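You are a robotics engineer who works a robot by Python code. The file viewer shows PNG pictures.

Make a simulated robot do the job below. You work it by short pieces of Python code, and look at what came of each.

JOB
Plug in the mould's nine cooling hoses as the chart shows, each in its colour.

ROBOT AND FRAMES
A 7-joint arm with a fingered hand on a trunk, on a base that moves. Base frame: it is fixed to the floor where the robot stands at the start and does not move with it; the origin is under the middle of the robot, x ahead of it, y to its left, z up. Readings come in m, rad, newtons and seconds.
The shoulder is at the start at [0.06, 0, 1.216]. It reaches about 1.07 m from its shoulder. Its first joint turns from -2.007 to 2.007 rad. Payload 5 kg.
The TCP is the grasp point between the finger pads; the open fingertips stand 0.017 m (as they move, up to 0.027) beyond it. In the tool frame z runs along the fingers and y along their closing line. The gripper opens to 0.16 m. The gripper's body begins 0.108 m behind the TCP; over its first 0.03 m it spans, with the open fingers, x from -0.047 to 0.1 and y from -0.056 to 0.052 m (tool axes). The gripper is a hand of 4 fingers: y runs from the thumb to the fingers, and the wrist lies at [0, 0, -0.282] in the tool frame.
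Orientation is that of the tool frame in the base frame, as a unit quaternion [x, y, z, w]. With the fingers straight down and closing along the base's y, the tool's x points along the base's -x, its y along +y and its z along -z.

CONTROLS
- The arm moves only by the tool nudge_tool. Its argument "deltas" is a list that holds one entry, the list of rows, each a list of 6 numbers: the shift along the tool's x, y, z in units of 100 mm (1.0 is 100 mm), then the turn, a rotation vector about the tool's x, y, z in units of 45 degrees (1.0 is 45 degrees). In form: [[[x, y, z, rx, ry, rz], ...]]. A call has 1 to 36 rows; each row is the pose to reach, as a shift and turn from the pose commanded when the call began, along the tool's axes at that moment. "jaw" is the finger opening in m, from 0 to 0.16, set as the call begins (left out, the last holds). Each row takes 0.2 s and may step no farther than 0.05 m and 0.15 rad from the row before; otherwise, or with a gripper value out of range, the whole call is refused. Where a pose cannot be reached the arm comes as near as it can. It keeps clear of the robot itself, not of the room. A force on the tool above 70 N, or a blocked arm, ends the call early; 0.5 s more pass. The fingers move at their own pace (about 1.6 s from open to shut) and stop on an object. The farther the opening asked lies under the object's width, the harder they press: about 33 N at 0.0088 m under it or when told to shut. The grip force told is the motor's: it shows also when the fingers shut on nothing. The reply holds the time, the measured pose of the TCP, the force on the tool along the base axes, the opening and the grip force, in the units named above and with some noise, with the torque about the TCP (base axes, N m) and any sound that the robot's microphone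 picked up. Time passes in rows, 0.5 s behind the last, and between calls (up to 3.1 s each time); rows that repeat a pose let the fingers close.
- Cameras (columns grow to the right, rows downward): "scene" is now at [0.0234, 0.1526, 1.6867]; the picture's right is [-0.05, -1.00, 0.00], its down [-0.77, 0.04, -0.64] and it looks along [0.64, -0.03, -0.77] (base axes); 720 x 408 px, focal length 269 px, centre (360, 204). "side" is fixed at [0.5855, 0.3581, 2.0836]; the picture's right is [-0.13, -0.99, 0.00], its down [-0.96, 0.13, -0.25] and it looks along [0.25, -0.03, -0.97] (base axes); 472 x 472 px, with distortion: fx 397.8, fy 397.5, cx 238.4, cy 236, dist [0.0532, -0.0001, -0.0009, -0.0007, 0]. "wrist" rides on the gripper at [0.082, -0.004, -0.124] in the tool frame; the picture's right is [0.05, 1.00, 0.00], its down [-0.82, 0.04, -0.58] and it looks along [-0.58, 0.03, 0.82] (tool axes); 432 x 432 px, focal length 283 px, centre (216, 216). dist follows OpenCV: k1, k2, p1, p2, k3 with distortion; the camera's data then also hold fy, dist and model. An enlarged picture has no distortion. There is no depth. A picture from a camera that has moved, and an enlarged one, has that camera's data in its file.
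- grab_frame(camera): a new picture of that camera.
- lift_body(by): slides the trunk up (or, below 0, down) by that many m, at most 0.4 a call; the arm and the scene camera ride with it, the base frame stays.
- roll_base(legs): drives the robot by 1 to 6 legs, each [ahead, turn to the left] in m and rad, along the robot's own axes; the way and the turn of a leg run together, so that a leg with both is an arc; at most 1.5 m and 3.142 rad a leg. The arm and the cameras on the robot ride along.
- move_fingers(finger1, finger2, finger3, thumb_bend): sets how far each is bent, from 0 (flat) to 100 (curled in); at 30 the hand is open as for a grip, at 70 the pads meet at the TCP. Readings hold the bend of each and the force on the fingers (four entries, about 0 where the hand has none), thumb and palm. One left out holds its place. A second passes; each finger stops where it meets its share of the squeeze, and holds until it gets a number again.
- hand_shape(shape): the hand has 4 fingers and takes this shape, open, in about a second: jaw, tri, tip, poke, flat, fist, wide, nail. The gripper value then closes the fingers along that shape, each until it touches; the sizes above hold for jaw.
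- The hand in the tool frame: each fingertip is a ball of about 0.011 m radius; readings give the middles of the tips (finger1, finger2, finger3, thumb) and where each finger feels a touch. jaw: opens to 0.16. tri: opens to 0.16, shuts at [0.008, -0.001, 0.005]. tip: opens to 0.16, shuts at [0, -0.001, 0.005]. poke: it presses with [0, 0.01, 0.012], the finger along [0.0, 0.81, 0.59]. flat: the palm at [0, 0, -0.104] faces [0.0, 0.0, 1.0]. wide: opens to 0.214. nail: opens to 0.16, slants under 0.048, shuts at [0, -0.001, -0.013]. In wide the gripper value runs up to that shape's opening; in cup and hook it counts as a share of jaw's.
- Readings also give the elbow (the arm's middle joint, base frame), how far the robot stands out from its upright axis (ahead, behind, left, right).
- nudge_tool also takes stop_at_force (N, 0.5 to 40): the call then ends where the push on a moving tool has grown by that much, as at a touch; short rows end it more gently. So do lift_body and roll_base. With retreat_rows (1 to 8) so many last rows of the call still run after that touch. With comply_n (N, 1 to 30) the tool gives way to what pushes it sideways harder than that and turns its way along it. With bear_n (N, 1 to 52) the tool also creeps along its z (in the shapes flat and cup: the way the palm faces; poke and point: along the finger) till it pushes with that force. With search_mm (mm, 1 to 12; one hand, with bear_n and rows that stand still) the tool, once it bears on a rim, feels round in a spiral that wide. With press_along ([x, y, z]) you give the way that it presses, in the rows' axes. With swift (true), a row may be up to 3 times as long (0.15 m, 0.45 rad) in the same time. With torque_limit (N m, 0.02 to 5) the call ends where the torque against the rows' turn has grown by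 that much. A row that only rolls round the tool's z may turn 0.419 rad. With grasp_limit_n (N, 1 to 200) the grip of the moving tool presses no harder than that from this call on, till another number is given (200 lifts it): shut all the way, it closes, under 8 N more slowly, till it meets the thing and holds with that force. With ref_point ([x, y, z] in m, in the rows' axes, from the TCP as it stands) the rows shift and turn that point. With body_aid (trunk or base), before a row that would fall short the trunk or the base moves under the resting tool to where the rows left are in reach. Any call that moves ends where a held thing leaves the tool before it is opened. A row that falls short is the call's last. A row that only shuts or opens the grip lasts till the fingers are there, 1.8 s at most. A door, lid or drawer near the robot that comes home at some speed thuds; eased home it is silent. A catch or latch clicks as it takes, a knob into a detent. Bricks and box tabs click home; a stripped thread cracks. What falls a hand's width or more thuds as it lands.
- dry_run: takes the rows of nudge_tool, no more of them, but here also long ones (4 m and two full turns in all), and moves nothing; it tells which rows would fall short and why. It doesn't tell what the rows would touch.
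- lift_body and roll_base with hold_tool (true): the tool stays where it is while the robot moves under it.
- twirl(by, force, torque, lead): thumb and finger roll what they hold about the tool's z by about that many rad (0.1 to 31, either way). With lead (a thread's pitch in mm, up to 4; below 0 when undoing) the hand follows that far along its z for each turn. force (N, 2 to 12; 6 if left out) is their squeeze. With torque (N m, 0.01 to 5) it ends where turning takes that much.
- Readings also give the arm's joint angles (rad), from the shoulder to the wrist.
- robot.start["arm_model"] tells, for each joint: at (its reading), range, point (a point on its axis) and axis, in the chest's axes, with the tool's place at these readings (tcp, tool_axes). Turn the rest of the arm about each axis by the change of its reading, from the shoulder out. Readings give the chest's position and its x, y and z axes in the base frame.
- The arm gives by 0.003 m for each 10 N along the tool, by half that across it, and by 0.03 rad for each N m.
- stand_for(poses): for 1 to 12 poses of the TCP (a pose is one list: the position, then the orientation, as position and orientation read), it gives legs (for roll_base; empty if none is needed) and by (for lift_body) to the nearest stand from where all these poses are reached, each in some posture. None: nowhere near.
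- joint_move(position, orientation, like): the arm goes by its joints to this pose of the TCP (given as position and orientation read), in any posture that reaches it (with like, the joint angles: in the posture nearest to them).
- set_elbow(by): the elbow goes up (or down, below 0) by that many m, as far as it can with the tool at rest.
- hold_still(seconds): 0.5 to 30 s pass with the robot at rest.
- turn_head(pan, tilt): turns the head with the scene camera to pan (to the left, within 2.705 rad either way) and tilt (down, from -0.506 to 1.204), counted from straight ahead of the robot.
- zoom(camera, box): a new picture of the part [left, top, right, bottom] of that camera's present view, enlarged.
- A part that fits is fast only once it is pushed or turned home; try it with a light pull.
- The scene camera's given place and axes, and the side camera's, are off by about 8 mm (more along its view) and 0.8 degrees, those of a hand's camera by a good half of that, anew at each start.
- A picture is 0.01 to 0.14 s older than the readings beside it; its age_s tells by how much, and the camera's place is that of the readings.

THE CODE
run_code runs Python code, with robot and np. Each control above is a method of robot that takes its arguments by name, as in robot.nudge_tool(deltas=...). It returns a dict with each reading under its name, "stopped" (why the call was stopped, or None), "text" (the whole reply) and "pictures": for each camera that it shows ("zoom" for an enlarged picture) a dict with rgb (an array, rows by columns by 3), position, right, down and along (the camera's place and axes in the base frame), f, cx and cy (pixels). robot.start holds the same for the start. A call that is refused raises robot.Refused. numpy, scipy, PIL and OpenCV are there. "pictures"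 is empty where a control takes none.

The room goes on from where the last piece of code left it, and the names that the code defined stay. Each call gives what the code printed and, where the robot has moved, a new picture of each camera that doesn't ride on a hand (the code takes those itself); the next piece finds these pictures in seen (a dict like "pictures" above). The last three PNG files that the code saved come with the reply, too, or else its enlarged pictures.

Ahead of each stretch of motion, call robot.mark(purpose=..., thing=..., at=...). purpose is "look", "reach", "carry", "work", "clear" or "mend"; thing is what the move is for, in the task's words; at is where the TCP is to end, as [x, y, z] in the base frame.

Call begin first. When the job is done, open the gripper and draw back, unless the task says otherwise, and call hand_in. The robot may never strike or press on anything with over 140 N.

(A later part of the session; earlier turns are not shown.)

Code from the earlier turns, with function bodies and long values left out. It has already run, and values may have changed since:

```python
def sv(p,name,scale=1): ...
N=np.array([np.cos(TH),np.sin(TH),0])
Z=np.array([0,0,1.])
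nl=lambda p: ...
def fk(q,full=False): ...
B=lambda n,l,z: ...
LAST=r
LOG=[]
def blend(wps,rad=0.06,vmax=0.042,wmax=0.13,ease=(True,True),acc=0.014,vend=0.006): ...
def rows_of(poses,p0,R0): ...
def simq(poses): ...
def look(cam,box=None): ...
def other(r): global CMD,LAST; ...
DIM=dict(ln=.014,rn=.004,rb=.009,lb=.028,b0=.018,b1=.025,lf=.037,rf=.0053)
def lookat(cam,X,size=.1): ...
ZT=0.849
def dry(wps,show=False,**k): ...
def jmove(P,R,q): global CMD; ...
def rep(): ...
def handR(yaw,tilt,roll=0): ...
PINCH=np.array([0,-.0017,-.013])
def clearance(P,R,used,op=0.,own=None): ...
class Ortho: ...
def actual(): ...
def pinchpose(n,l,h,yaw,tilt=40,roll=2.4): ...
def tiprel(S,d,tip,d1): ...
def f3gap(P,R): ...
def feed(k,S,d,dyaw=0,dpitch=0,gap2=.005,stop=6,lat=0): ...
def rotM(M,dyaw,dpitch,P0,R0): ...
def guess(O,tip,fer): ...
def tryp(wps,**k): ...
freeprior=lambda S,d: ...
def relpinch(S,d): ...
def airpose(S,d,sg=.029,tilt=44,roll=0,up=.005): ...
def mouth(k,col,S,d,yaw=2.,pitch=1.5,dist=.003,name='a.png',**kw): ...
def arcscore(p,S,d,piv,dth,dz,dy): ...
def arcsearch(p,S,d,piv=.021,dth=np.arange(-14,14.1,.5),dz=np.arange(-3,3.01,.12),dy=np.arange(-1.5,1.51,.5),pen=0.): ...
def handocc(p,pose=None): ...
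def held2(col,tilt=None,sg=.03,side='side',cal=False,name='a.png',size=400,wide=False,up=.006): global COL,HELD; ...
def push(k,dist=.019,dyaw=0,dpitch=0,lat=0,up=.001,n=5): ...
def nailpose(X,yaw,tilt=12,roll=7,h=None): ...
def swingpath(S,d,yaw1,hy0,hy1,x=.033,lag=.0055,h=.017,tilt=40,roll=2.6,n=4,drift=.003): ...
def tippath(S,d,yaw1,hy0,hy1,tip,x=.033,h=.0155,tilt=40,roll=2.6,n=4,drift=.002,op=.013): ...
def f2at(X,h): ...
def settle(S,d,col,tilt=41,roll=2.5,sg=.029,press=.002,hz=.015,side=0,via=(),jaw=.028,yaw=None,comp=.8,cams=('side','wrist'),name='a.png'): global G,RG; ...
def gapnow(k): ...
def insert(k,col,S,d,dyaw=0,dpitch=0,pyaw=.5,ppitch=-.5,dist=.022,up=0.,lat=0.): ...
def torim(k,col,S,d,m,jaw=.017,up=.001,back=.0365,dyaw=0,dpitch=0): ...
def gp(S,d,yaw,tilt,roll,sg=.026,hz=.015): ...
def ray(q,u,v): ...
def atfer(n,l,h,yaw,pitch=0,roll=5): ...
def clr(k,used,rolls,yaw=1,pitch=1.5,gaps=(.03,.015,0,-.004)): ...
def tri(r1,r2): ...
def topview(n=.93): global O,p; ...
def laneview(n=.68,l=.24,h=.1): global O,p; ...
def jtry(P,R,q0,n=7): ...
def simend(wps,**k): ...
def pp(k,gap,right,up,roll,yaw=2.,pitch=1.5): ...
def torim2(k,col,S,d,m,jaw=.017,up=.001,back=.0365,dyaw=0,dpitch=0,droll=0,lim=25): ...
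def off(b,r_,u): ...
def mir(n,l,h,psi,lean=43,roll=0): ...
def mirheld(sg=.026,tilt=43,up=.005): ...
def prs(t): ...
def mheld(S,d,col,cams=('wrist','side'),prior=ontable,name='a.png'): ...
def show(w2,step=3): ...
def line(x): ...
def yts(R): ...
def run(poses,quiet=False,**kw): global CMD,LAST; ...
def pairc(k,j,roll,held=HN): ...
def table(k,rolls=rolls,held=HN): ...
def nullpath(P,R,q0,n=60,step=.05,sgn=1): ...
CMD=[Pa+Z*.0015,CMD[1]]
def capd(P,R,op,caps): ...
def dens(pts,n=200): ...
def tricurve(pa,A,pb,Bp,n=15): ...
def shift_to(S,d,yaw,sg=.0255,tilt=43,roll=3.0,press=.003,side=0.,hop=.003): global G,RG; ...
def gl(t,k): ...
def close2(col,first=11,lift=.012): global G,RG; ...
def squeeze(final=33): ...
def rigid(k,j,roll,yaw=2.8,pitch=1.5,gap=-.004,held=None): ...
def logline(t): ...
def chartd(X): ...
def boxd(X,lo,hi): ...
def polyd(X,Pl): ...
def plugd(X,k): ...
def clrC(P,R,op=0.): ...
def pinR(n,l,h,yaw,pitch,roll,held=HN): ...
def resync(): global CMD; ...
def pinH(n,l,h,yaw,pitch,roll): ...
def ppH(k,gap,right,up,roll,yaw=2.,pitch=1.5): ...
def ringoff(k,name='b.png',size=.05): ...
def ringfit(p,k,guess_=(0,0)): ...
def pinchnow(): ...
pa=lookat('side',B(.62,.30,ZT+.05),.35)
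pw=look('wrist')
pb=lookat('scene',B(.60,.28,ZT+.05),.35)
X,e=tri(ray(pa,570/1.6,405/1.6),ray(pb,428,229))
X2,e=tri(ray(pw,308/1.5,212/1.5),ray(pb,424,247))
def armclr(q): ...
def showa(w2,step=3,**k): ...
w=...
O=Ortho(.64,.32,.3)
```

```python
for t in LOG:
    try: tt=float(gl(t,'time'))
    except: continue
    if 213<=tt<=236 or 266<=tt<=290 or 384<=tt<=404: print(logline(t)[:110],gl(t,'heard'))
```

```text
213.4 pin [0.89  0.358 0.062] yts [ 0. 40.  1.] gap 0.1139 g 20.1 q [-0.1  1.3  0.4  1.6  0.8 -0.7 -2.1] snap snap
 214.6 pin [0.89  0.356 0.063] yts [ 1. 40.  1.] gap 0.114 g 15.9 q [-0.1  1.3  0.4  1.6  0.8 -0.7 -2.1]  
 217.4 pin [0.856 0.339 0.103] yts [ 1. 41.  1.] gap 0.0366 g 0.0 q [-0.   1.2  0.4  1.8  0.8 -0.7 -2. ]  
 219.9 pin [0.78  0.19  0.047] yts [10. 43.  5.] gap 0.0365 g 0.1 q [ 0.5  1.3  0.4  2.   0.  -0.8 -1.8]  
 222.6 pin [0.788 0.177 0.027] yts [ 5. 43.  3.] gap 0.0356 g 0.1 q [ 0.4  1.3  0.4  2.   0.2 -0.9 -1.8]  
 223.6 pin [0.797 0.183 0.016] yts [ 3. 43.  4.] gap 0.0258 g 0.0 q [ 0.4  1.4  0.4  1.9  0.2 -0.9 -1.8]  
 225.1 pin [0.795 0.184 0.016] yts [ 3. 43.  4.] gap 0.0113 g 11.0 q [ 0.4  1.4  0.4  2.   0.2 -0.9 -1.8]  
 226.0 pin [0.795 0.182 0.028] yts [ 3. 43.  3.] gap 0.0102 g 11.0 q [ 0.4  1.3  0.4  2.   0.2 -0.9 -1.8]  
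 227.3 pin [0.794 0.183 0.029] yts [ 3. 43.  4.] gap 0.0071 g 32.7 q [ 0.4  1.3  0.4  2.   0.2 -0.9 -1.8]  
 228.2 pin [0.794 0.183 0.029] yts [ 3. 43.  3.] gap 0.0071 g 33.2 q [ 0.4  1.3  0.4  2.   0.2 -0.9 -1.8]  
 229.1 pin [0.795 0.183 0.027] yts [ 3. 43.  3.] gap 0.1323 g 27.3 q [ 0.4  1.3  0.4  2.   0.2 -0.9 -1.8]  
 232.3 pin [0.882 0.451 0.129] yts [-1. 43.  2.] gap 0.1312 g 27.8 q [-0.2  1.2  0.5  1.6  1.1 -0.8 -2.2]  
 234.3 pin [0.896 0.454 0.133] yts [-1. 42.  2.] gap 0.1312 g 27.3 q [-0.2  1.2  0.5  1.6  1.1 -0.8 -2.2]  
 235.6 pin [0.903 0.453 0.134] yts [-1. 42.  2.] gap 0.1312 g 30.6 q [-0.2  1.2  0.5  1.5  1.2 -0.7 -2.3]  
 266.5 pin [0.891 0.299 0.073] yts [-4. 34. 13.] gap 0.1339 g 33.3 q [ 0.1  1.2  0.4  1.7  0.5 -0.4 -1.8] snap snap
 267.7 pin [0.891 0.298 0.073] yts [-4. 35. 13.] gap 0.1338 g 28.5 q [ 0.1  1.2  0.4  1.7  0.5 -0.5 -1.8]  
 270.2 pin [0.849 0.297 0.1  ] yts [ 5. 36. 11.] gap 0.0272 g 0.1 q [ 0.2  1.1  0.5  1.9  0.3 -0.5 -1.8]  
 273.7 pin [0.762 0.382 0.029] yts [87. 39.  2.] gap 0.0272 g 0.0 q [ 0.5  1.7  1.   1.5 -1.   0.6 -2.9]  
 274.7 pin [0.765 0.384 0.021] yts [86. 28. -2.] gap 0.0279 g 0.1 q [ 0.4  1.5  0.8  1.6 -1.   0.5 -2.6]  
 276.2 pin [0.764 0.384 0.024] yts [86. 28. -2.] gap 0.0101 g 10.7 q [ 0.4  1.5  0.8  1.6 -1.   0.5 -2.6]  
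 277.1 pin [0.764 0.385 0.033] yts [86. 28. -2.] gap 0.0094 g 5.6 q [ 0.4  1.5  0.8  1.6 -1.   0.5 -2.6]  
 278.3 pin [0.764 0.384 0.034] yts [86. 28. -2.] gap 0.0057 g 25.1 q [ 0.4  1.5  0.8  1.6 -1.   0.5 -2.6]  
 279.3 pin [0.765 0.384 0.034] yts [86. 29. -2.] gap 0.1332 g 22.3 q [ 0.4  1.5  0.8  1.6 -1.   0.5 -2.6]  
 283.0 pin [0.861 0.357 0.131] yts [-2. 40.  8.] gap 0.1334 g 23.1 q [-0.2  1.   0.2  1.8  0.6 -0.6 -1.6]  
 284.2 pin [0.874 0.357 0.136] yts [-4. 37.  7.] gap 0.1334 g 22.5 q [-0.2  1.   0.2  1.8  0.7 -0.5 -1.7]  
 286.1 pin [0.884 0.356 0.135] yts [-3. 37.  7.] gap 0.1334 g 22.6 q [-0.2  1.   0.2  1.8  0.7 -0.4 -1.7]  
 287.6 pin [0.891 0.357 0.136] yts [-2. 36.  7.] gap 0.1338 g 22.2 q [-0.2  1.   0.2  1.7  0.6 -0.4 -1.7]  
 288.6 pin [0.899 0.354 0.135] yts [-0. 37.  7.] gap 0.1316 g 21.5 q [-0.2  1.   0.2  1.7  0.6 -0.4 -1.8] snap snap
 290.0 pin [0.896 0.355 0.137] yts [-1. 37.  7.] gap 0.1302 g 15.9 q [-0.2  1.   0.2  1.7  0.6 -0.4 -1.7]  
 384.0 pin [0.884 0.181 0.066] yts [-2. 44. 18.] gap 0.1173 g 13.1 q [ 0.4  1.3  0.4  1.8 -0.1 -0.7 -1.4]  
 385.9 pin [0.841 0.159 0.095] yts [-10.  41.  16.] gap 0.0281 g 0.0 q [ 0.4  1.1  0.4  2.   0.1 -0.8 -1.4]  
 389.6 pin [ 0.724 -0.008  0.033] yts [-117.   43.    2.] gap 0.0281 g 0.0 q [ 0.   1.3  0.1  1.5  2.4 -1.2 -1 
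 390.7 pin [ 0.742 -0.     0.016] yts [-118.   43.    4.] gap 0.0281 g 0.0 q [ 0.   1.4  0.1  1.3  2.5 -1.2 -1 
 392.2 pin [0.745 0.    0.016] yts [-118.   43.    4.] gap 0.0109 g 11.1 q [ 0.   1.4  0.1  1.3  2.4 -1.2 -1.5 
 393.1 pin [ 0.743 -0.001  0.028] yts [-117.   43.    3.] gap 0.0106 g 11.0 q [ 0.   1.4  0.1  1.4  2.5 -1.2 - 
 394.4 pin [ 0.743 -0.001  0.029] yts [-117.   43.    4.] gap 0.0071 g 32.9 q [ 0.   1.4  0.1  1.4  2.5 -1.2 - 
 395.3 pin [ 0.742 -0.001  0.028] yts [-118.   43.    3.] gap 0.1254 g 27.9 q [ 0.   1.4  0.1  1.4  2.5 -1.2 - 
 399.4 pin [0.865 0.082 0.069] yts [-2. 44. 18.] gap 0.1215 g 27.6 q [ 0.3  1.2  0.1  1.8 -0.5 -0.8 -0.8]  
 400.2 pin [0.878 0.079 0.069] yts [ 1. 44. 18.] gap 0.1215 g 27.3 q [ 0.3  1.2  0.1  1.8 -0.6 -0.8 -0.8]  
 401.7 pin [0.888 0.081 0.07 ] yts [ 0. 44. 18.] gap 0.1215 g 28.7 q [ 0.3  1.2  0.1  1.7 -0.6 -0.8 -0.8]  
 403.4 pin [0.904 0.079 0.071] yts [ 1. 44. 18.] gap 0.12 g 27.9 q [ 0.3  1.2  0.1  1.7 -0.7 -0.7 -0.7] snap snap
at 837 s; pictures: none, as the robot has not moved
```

```python
import time, inspect
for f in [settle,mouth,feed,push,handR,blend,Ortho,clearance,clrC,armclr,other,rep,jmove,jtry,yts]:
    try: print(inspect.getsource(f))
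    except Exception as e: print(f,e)
sv(look('side'),'a.png',2);sv(look('scene'),'b.png',1.6);sv(look('wrist'),'c.png',2)
```

```text
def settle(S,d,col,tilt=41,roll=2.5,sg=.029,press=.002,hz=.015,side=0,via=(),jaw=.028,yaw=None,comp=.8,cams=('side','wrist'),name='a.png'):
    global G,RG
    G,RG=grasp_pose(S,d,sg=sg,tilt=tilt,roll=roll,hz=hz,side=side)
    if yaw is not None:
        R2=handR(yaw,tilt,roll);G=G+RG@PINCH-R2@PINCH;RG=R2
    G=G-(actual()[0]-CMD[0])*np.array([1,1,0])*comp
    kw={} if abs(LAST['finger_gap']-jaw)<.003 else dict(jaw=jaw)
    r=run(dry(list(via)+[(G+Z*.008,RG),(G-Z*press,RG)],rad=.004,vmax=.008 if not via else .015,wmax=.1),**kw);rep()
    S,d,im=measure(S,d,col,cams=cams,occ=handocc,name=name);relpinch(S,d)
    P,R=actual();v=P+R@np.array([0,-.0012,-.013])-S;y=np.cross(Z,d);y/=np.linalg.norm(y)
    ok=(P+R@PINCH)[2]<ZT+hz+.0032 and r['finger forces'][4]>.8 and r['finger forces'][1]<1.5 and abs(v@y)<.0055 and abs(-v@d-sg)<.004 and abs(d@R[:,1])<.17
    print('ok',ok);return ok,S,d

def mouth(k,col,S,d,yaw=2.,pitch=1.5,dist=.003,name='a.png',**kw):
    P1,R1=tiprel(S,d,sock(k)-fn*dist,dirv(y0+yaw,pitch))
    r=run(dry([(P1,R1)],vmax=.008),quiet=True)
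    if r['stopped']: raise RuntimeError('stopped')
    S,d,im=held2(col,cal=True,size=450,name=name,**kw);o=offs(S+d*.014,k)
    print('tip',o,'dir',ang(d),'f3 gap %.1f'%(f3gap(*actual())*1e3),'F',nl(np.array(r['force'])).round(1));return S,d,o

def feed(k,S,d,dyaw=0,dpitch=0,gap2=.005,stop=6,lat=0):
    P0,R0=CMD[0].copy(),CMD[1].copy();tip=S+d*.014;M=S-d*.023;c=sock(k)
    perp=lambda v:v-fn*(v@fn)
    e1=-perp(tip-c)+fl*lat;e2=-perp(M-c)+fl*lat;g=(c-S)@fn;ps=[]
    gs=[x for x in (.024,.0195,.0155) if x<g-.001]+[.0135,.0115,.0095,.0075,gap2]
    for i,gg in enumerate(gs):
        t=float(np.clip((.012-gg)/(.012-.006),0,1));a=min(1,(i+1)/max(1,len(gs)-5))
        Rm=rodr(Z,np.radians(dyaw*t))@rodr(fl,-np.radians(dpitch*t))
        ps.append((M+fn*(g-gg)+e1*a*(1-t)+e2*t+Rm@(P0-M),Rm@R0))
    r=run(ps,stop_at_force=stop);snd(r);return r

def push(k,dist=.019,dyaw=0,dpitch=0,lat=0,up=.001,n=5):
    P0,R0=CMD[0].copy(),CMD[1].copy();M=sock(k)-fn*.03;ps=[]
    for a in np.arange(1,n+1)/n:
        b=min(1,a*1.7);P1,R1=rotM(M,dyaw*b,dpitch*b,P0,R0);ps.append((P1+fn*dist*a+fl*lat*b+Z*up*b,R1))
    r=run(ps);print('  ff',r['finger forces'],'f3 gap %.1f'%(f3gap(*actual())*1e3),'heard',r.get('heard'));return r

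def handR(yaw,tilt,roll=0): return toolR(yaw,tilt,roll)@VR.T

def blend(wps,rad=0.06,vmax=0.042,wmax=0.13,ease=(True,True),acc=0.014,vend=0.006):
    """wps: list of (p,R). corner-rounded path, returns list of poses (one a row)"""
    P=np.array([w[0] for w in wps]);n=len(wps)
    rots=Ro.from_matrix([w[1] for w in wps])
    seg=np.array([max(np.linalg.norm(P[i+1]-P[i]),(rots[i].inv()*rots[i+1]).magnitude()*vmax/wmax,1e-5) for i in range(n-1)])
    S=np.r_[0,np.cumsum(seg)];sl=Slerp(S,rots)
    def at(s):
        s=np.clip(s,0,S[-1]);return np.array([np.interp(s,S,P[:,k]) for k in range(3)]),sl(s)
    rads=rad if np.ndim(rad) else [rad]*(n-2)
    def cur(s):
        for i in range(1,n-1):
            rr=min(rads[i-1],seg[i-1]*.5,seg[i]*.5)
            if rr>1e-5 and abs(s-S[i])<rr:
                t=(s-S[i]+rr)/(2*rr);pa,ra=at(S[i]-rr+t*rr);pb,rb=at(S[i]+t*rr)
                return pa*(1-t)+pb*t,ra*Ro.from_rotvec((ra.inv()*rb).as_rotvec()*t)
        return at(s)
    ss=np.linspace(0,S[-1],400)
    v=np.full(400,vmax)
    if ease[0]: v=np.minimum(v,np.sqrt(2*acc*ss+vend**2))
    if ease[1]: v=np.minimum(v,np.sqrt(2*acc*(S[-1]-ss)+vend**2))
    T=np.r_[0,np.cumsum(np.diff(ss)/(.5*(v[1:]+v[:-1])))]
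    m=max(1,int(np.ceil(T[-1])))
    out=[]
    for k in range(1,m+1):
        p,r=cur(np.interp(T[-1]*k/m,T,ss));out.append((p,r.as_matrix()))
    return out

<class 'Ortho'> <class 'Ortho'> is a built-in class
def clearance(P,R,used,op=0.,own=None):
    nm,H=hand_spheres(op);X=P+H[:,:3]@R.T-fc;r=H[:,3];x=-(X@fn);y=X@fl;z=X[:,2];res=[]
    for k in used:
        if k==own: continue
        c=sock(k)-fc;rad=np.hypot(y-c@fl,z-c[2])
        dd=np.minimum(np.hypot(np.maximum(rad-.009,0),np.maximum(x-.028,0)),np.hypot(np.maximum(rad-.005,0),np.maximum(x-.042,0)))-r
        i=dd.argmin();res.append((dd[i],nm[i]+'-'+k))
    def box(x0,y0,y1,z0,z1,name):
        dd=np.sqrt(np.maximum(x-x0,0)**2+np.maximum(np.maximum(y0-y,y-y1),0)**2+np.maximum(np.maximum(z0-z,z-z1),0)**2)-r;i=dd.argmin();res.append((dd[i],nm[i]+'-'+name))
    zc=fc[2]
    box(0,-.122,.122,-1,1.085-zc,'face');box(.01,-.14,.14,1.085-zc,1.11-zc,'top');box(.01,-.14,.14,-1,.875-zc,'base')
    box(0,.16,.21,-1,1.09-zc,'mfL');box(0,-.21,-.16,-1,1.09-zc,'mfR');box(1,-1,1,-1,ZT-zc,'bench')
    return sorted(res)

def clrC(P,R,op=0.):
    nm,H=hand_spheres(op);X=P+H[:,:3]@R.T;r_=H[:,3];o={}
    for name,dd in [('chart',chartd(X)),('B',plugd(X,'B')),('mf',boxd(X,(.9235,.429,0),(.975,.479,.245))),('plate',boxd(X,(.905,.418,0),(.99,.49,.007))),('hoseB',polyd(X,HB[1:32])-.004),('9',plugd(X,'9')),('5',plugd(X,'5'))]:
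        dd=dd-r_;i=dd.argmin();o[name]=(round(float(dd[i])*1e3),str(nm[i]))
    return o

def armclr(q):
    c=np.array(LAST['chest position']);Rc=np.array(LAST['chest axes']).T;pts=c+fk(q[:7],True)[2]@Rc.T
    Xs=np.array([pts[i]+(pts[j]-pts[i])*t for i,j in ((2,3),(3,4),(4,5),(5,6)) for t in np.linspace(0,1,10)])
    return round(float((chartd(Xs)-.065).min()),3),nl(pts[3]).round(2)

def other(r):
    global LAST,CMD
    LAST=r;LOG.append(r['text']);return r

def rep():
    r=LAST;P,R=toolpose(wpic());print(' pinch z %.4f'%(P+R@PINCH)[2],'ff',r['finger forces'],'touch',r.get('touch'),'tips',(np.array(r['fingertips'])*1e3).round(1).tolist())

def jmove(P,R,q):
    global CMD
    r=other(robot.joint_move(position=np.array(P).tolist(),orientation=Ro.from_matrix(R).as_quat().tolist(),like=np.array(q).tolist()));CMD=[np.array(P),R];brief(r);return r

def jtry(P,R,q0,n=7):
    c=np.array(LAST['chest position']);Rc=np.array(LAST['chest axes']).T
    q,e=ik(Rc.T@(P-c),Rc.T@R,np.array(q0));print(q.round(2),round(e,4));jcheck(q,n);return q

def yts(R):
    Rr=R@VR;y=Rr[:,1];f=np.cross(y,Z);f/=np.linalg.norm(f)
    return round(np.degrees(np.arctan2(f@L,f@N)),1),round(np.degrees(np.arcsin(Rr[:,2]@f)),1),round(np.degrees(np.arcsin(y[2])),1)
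at 837 s; pictures: a.png, b.png, c.png
```

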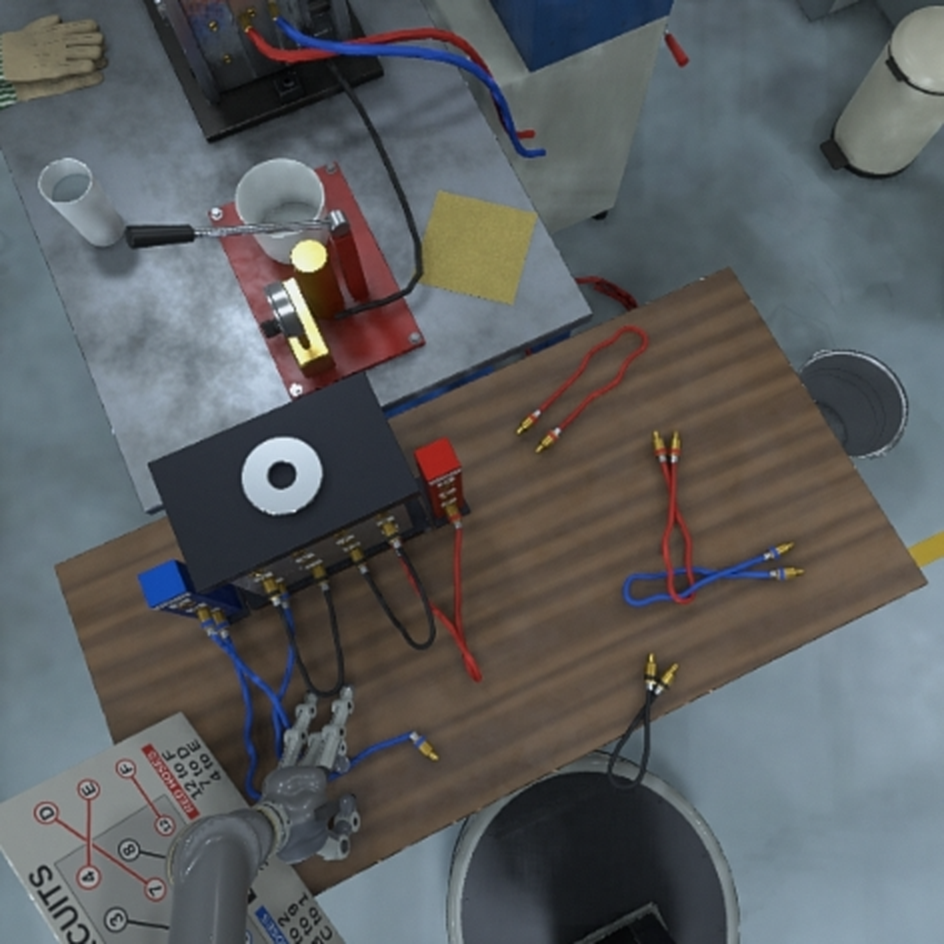

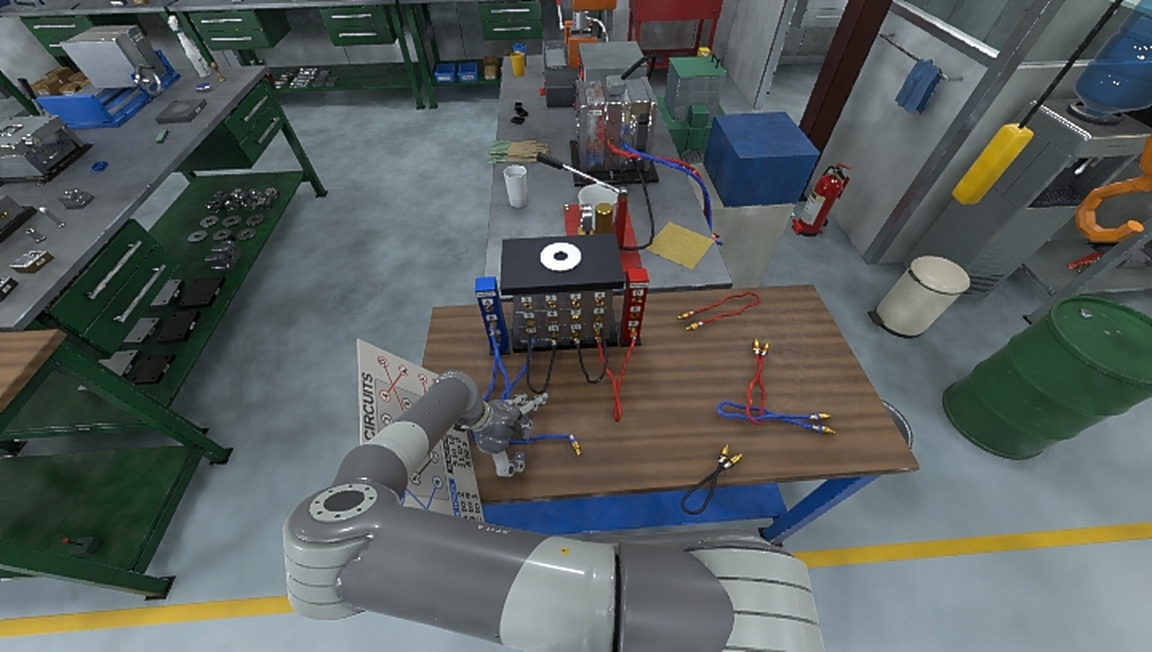

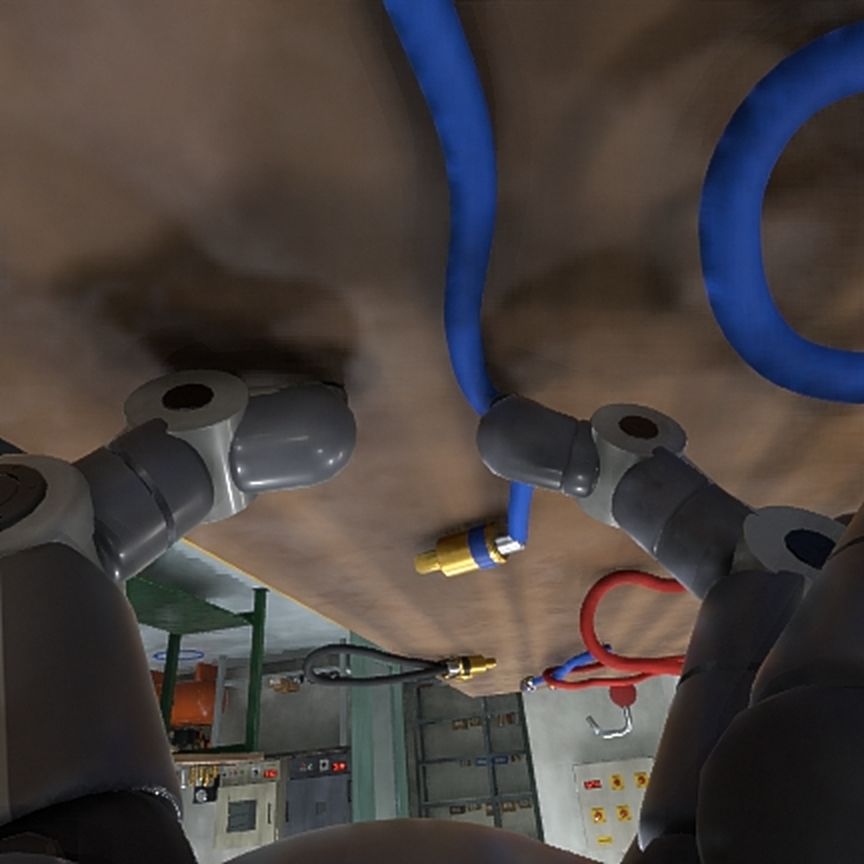

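```python
print(DIM,PINCH,LAST['finger forces'],LAST.get('touch'),LAST['fingertips'])
O=Ortho(.76,.33,.4,h=.004);O.show('a.png')
O2=Ortho(.76,.33,.4,h=.06);O2.show('b.png')
sv(lookat('scene',B(.78,.30,ZT+.04),.42),'c.png')
```

```text
{'ln': 0.014, 'rn': 0.0042, 'rb': 0.0089, 'lb': 0.028, 'b0': 0.017, 'b1': 0.025, 'lf': 0.037, 'rf': 0.0053} [ 0.     -0.0017 -0.013 ] [0.1, 0.0, 0.0, 0.0, 0.0, 0.0] None [[0.03, 0.1242, -0.0135], [0.0002, 0.0254, -0.0119], [-0.0297, 0.1252, -0.0151], [0.0003, -0.0286, -0.0155]]
at 837 s; pictures: a.png, b.png, c.png
```

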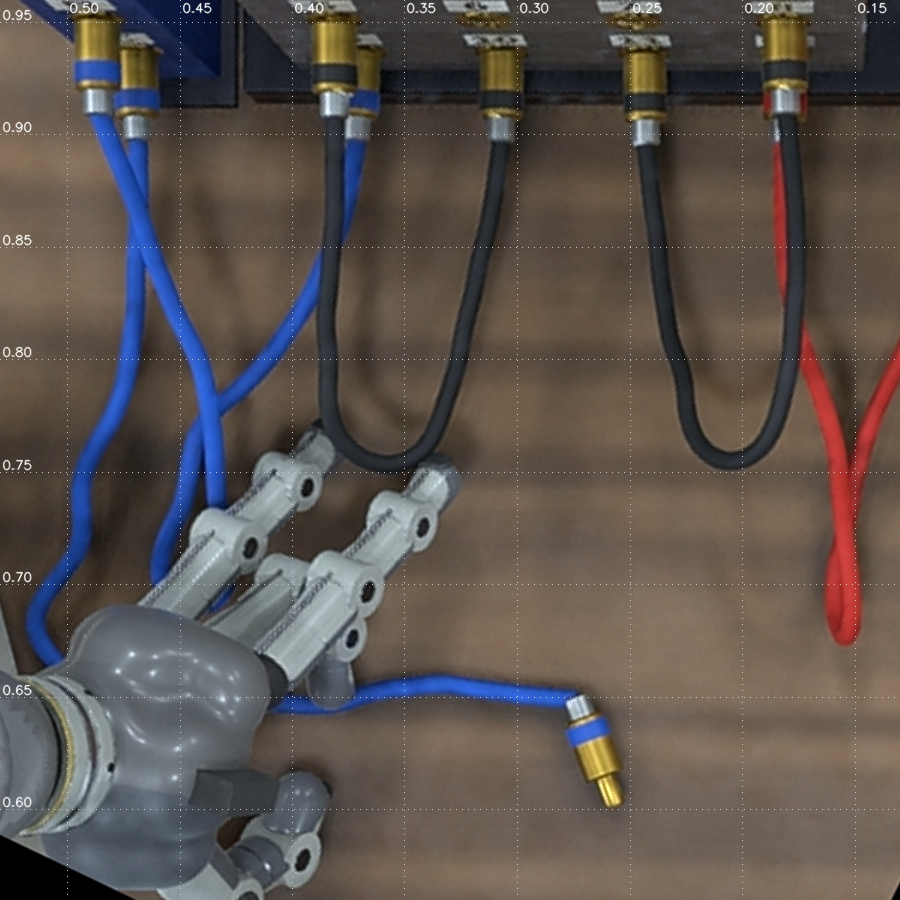

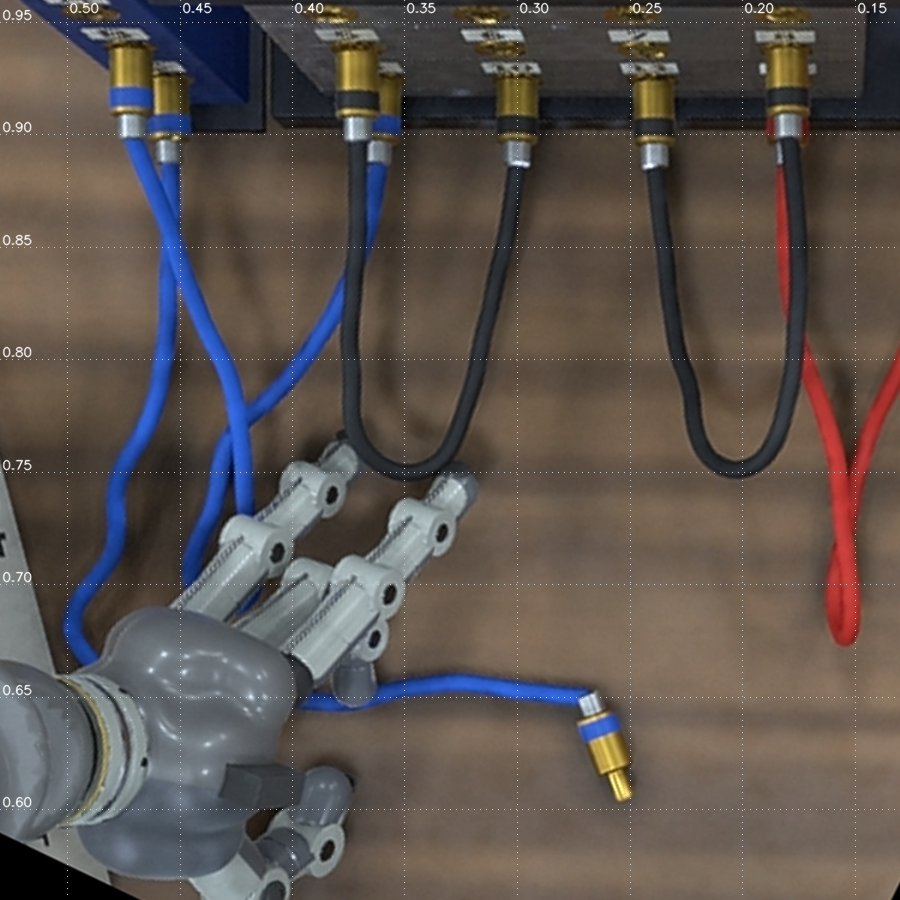

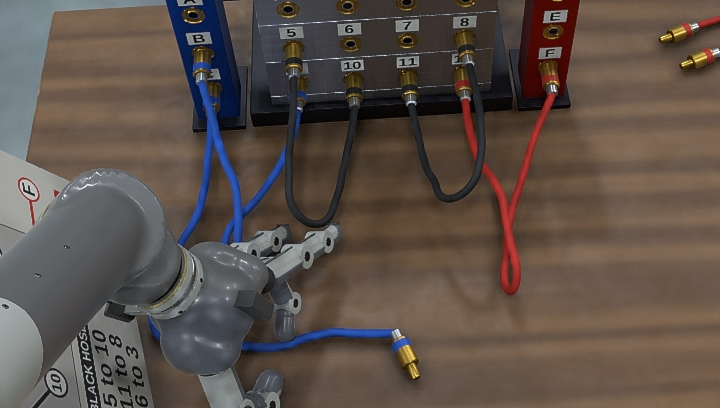

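```python
r=robot.grab_frame(camera='wrist');print([k for k in r]);print(r['text'][:1500])
for t in LOG[-4:]: print(t,'\n--')
P,R=actual();sv(lookat('wrist',P+R@np.array([0,.016,0]),.07),'a.png')
sv(lookat('scene',B(.648,.38,ZT+.004),.12),'b.png');sv(lookat('side',B(.648,.38,ZT+.004),.12),'c.png')
```

```text
['stopped', 'text', 'taken', 'pictures']
taken
time: 829.9
position: [0.566, 0.584, 0.8753]
orientation: [0.129, 0.965, 0.043, 0.223]
force: [-0.3, -0.1, -0.4]
mean force: [0.23, 0.19, -0.29]
wrist_torque: [0.01, 0.01, 0.0]
finger_gap: 0.124
grasp_force: 0.0
shape: fingers
bend: [4.0, 74.0, 2.0, 84.0]
finger forces: [0.0, 0.0, 0.0, 0.0, 0.1, 0.0]
fingertips: [[0.0302, 0.123, -0.0134], [0.0002, 0.0091, -0.0102], [-0.0301, 0.1241, -0.0135], [0.0, -0.0136, -0.0124]]
joint angles: [-1.011, 1.166, -0.394, 1.887, 0.559, -0.113, -0.621]
elbow: [0.2827, 0.5517, 1.4872]
trunk travel left (down, up): [-0.98, 0.01]
robot x, y, heading: [0.1153, 0.1833, 0.3]
stands out: [0.645, 0.302, 0.388, 0.345]
chest position: [0.1156, 0.1828, 1.3707]
chest axes: [[0.9553, 0.2957, -0.0001], [-0.2957, 0.9553, -0.0002], [0.0, 0.0002, 1.0]]
head pan, tilt: [-0.051, 0.876] 
--
time: 833.4
position: [0.4708, 0.486, 0.9639]
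orientation: [0.682, 0.682, -0.143, 0.224]
force: [0.7, 0.3, -1.2]
wrist_torque: [0.01, 0.0, -0.01]
finger_gap: 0.1284
grasp_force: 0.1
shape: fingers
bend: [0.0, 74.0, 0.0, 84.0]
finger forces: [0.0, 0.0, 0.0, 0.0, 0.0, 0.0]
fingertips: [[0.0305, 0.1275, -0.0174], [0.0002, 0.0091, -0.0102], [-0.029, 0.1295, -0.0187], [0.0, -0.0136, -0.0124]]
joint angles: [-1.513, 1.37, -1.005, 1.868, 0.564, 1.134, 0.086]
elbow: [0.1118, 0.5817, 1.4242]
joints allow a turn about the tool's z of: [2.094, -4.363]
trunk travel left (down, up): [-0.98, 0.01]
robot x, y, heading: [0.1153, 0.1833, 0.3]
stands out: [0.576, 0.302, 0.453, 0.345]
chest position: [0.1146, 0.1839, 1.369]
chest axes: [[0.9553, 0.2957, 0.0], [-0.2957, 0.9553, -0.0003], [-0.0001, 0.0003, 1.0]]
head pan, tilt: [-0.051, 0.876] 
--
time: 835.8
position: [0.4824, 0.5578, 0.8618]
orientation: [0.68, 0.701, -0.101, 0.191]
force: [0.1, 0.2, 0.2]
wrist_torque: [-0.02, -0.09, 0.06]
finger_gap: 0.1293
grasp_force: 0.1
shape: fingers
bend: [0.0, 74.0, 0.0, 84.0]
finger forces: [0.0, 0.1, 0.1, 0.0, 0.1, 0.0]
fingertips: [[0.0299, 0.127, -0.018], [0.0002, 0.0091, -0.0102], [-0.029, 0.1295, -0.0187], [0.0006, -0.0142, -0.0129]]
joint angles: [-1.422, 1.531, -0.904, 1.606, 0.709, 1.054, 0.173]
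elbow: [0.1449, 0.5891, 1.3599]
joints allow a turn about the tool's z of: [1.571, -4.363]
trunk travel left (down, up): [-0.98, 0.01]
robot x, y, heading: [0.1153, 0.1833, 0.3]
stands out: [0.61, 0.302, 0.462, 0.345]
chest position: [0.1146, 0.1836, 1.3687]
chest axes: [[0.9553, 0.2957, 0.0001], [-0.2957, 0.9553, -0.0001], [-0.0001, 0.0001, 1.0]]
head pan, tilt: [-0.051, 0.876] 
--
time: 836.7
position: [0.4836, 0.5573, 0.8571]
orientation: [0.68, 0.7, -0.101, 0.191]
force: [0.6, 0.4, 0.0]
wrist_torque: [0.02, -0.05, -0.01]
finger_gap: 0.0298
grasp_force: 0.0
shape: nail
bend: [2.0, 68.0, 1.0, 52.0]
finger forces: [0.1, 0.0, 0.0, 0.0, 0.0, 0.0]
fingertips: [[0.03, 0.1242, -0.0135], [0.0002, 0.0254, -0.0119], [-0.0297, 0.1252, -0.0151], [0.0003, -0.0286, -0.0155]]
joint angles: [-1.417, 1.538, -0.899, 1.599, 0.712, 1.051, 0.176]
elbow: [0.1468, 0.5911, 1.3565]
joints allow a turn about the tool's z of: [1.571, -4.363]
trunk travel left (down, up): [-0.98, 0.01]
robot x, y, heading: [0.1153, 0.1833, 0.3]
stands out: [0.607, 0.302, 0.462, 0.345]
chest position: [0.1147, 0.1838, 1.3687]
chest axes: [[0.9553, 0.2957, 0.0], [-0.2957, 0.9553, -0.0003], [0.0, 0.0003, 1.0]]
head pan, tilt: [-0.051, 0.876] 
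--
at 837 s; pictures: a.png, b.png, c.png
```

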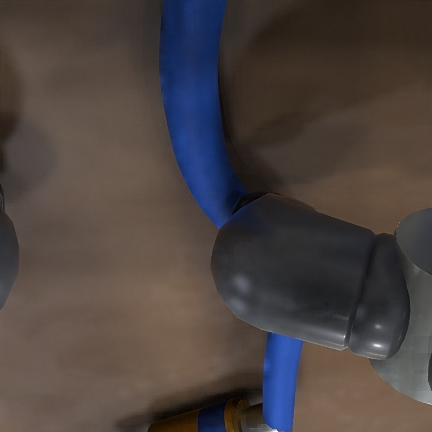

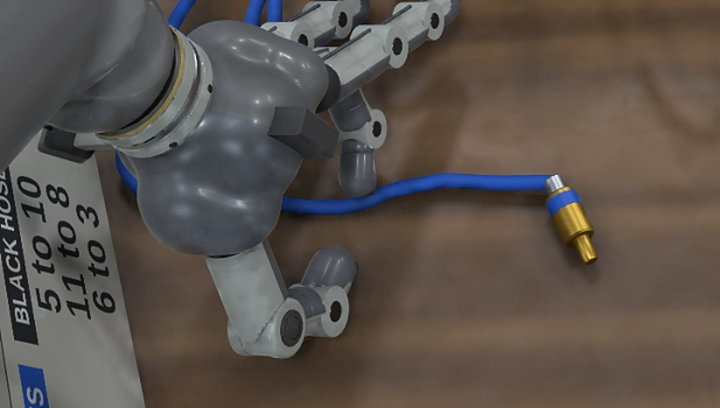

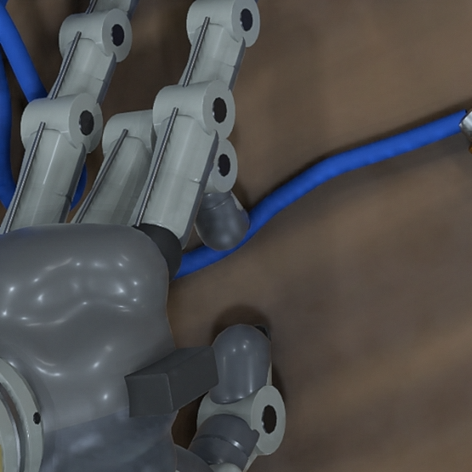

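```python
for t in LOG[-16:]: print(logline(t) if True else '')
```

```text
805.0 pin [0.837 0.411 0.282] yts [-10.  47.   3.] gap 0.1218 g 0.1 q [-1.2  0.9 -0.8  1.9  0.4 -0.1 -0.9] 
 806.6 pin [0.826 0.375 0.276] yts [-9. 45.  3.] gap 0.1218 g 0.0 q [-1.1  0.8 -0.7  2.   0.4 -0.2 -0.9] 
 809.8 pin [0.873 0.387 0.326] yts [-4. 55.  3.] gap 0.1218 g 0.1 q [-1.1  0.8 -0.7  2.   0.4 -0.4 -1. ] 
 812.1 pin [0.82  0.37  0.277] yts [-7. 46.  3.] gap 0.1218 g 0.1 q [-1.1  0.8 -0.6  2.1  0.4 -0.3 -0.9] 
 815.1 pin [0.871 0.374 0.328] yts [-4. 55.  3.] gap 0.1218 g 0.1 q [-1.1  0.8 -0.7  2.   0.4 -0.4 -0.9] 
 817.4 pin [0.82  0.381 0.277] yts [-7. 46.  3.] gap 0.1218 g 0.2 q [-1.1  0.8 -0.7  2.1  0.4 -0.3 -0.9] 
 819.0 pin [0.822 0.382 0.263] yts [-7. 43.  3.] gap 0.1218 g 0.2 q [-1.1  0.8 -0.6  2.   0.3 -0.2 -0.9] 
 820.6 pin [0.822 0.382 0.262] yts [-7. 43.  3.] gap 0.0294 g 0.0 q [-1.1  0.8 -0.6  2.   0.3 -0.2 -0.9] 
 823.8 pin [0.724 0.377 0.027] yts [-33.  25.   5.] gap 0.0139 g 0.1 q [-1.   1.2 -0.4  1.8  0.6 -0.1 -0.6] 
 825.1 pin [0.722 0.375 0.016] yts [-33.  25.   5.] gap 0.0145 g 0.1 q [-1.   1.2 -0.4  1.8  0.6 -0.1 -0.6] 
 826.8 pin [0.722 0.376 0.016] yts [-33.  25.   5.] gap 0.0 g 10.8 q [-1.   1.2 -0.4  1.8  0.6 -0.1 -0.6] 
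 828.3 pin [0.713 0.381 0.038] yts [-33.  25.   5.] gap 0.0 g 5.3 q [-1.   1.2 -0.4  1.9  0.6 -0.1 -0.6] 
 829.9 pin [0.712 0.381 0.038] yts [-33.  25.   5.] gap 0.124 g 0.0 q [-1.   1.2 -0.4  1.9  0.6 -0.1 -0.6] 
 833.4 pin [0.597 0.324 0.126] yts [-108.   30.    4.] gap 0.1284 g 0.1 q [-1.5  1.4 -1.   1.9  0.6  1.1  0.1] 
 835.8 pin [0.63  0.387 0.024] yts [-106.   24.    4.] gap 0.1293 g 0.1 q [-1.4  1.5 -0.9  1.6  0.7  1.1  0.2] 
 836.7 pin [0.631 0.387 0.02 ] yts [-106.   24.    4.] gap 0.0298 g 0.0 q [-1.4  1.5 -0.9  1.6  0.7  1.1  0.2] 
at 837 s; pictures: none, as the robot has not moved
```

```python
resync()
P0,R0=CMD[0].copy(),CMD[1].copy();print(nl(P0+R0@PINCH)-[0,0,ZT],yts(R0))
w=[pinchpose(.612,.375,.045,-98,26,4),pinchpose(.63,.35,.10,-65,28,4),pinchpose(.675,.335,.10,-32,28,4)]
showa(w,2)
```

```text
resync [-3.3  0.9  0.6] [0.19 0.27 0.02]
[0.6288 0.3869 0.0196] (np.float64(-106.0), np.float64(23.9), np.float64(3.7))
[0.625 0.384 0.026] [-1.44  1.52 -0.9   1.63  0.71  1.03  0.15  0.  ] (0.067, array([0.31, 0.52, 1.36])) (23, 'cam')
[0.614 0.372 0.053] [-1.51  1.46 -0.9   1.76  0.71  0.91  0.03  0.  ] (0.08, array([0.28, 0.52, 1.39])) (35, 'cam')
[0.622 0.361 0.076] [-1.54  1.37 -0.88  1.88  0.74  0.72 -0.15  0.  ] (0.101, array([0.27, 0.52, 1.42])) (53, 'cam')
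[0.632 0.351 0.095] [-1.52  1.27 -0.83  1.99  0.78  0.48 -0.35  0.  ] (0.124, array([0.28, 0.51, 1.46])) (76, 'cam')
[0.648 0.344 0.1  ] [-1.39  1.14 -0.7   2.07  0.83  0.18 -0.57  0.  ] (0.146, array([0.32, 0.49, 1.5 ])) (98, 'cam')
[0.666 0.338 0.1  ] [-1.16  1.02 -0.5   2.12  0.77 -0.12 -0.71  0.  ] (0.168, array([0.39, 0.45, 1.54])) (101, 'f1')
[0.675 0.335 0.1  ] [-1.04  0.99 -0.41  2.14  0.67 -0.23 -0.74  0.  ] (0.18, array([0.42, 0.42, 1.55])) (98, 'f1')
[0.675 0.335 0.1  ] [-1.04  0.99 -0.41  2.14  0.67 -0.23 -0.74  0.  ] (0.18, array([0.42, 0.42, 1.55])) (98, 'f1')
13 every row is in reach
at 837 s; pictures: scene, side
```

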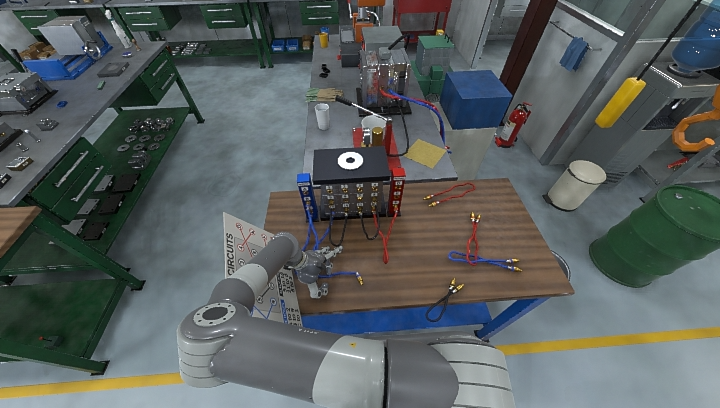

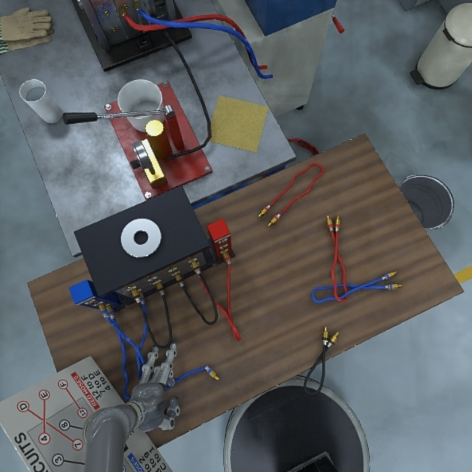

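```python
robot.mark(purpose='mend',thing='blue hose from C',at=w[-1][0].tolist())
P0,R0=CMD[0].copy(),CMD[1].copy()
r=run([(P0-Z*.002-N*.002,R0),(P0-Z*.0036-N*.002,R0)]+[(P0-Z*.0036-N*.002,R0)]*4,jaw=0.0,grasp_limit_n=11);rep();print(r['bend'])
P,R=actual();sv(lookat('wrist',P+R@np.array([0,0,0]),.12),'a.png')
```

```text
t 838.6 nl [0.6289 0.3811 0.8543] err [0.4202 0.1323 0.8642] F [-0.4 -0.2  4.7] T [ 0.   -0.02 -0.01] gap 0.0113 grip 0.0 q [-1.42  1.54 -0.9   1.6   0.72  1.04  0.18]  
 pinch z 0.8668 ff [0.1, 0.0, 0.1, 0.1, 0.1, 0.0] touch None tips [[29.9, 124.4, -15.0], [-0.1, 19.6, -12.2], [-29.7, 125.2, -15.1], [-0.1, -12.6, -13.5]]
[1.0, 71.0, 1.0, 62.0]
at 839 s; pictures: scene, side, a.png
```

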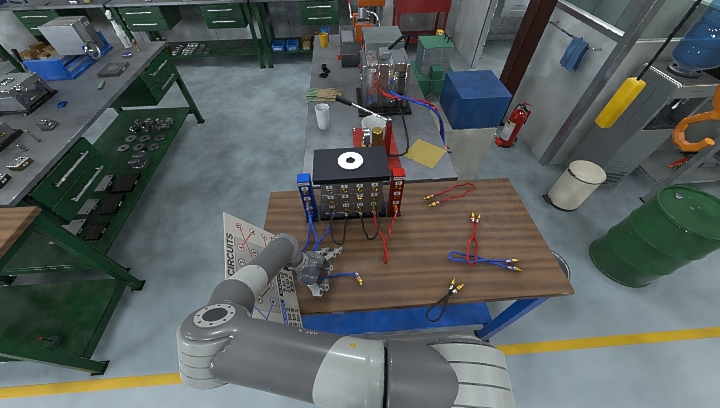

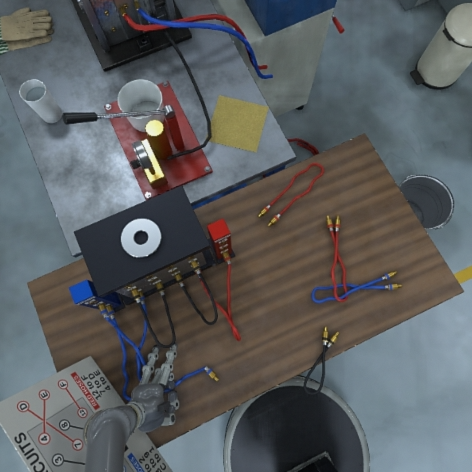

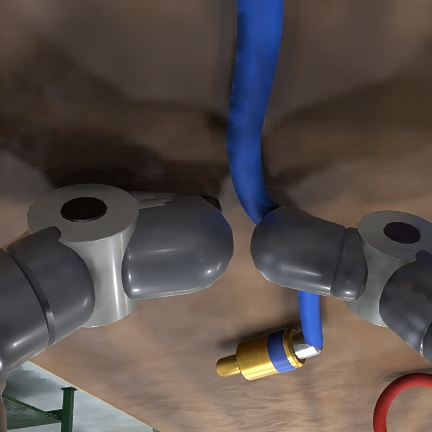

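```python
r=run([(CMD[0]+Z*.001,R0)]*3,jaw=0.0,grasp_limit_n=11);rep();print(r['bend'])
P,R=actual();sv(lookat('wrist',P+R@np.array([0,0,0]),.12),'a.png')
```

```text
t 840.2 nl [0.6288 0.3813 0.8541] err [ 0.3869  0.3534 -0.3358] F [ 1.9 -0.3  2.5] T [-0.01 -0.03  0.01] gap 0.0002 grip 11.2 q [-1.42  1.54 -0.9   1.6   0.72  1.04  0.18]  
 pinch z 0.8666 ff [0.0, 0.0, 0.1, 0.0, 0.0, 0.0] touch None tips [[30.1, 114.4, -6.9], [-0.4, 14.8, -12.7], [-29.9, 114.1, -6.0], [-0.1, -5.6, -13.8]]
[11.0, 73.0, 10.0, 83.0]
at 840 s; pictures: scene, side, a.png
```

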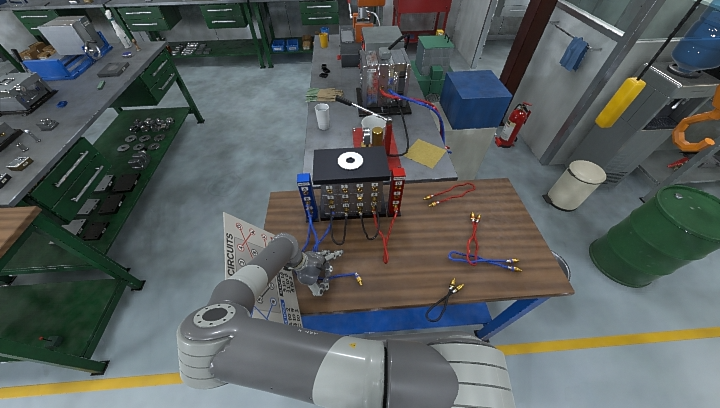

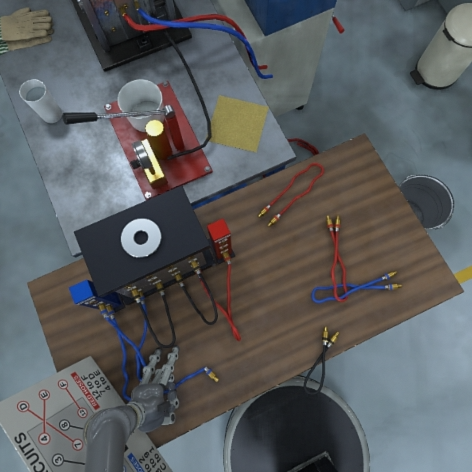

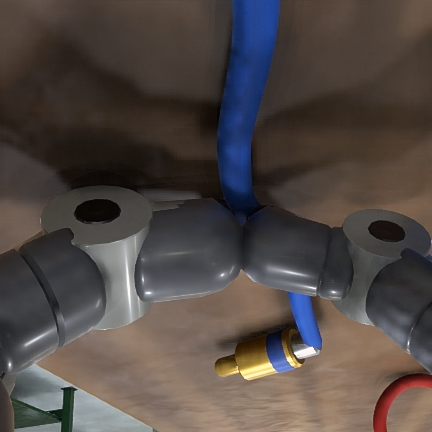

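```python
r=run(dry([pinchpose(.618,.382,.036,-104,25,4)],vmax=.012));rep()
r=other(robot.move_fingers(finger1=0,finger3=0));rep();print(r['bend'])
P,R=actual();sv(lookat('wrist',P+R@np.array([0,0,0]),.16),'a.png');sv(lookat('scene',B(.66,.33,ZT+.03),.3),'b.png')
```

```text
t 841.5 nl [0.62   0.3763 0.873 ] err [ 0.1947  0.386  -0.5253] F [ 0.7  0.1 -0.7] T [ 0.02 -0.01  0.02] gap 0.0002 grip 7.9 q [-1.46  1.5  -0.9   1.66  0.7   1.03  0.16]  
 pinch z 0.8845 ff [0.0, 0.0, 0.0, 0.0, 0.1, 0.1] touch None tips [[30.5, 95.6, 3.6], [0.2, 13.9, -12.8], [-30.4, 106.0, -0.2], [-0.1, -5.6, -13.8]]
 pinch z 0.8844 ff [0.0, 0.0, 0.0, 0.0, 0.0, 0.0] touch None tips [[28.9, 118.0, -9.1], [-0.5, 14.0, -11.4], [-29.3, 124.1, -13.9], [0.2, -3.9, -13.6]]
[7.0, 73.0, 1.0, 82.0]
at 843 s; pictures: scene, side, a.png, b.png
```

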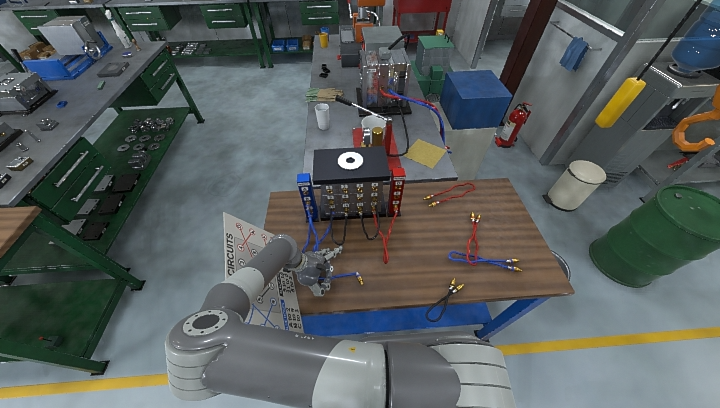

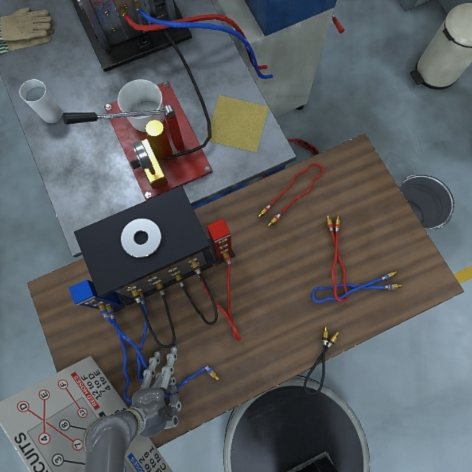

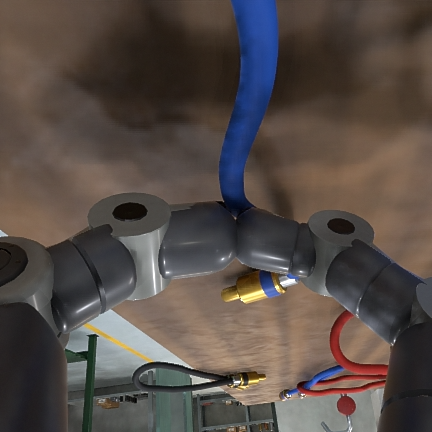

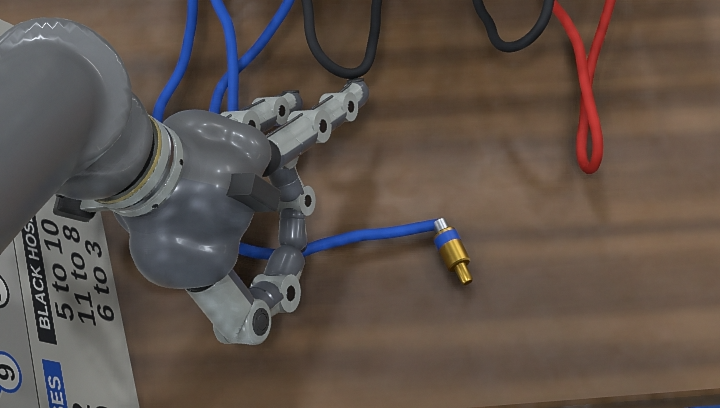

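```python
w=[pinchpose(.622,.36,.085,-85,27,4),pinchpose(.665,.335,.105,-45,28,4)]
r=run(dry(w,vmax=.03,wmax=.11));rep()
sv(look('wrist'),'a.png',1.6);sv(lookat('scene',B(.74,.30,ZT+.05),.3),'b.png');O2=Ortho(.74,.33,.36,h=.06);O2.show('c.png')
```

```text
t 844.0 nl [0.6239 0.3674 0.8918] err [0. 0. 0.] F [-2.1 -0.6 -0.7] T [-0.   -0.04 -0.1 ] gap 0.1164 grip 0.1 q [-1.5   1.46 -0.9   1.74  0.7   0.94  0.05] STOP stopped in row 4: the held thing left the tool; the commanded pose is now the measured one 
 pinch z 0.9055 ff [0.0, 0.0, 0.0, 0.0, 0.0, 0.0] touch None tips [[29.7, 124.5, -13.8], [-0.7, 12.9, -12.5], [-30.2, 118.2, -9.0], [-0.5, -2.9, -15.1]]
at 844 s; pictures: scene, side, a.png, b.png, c.png
```

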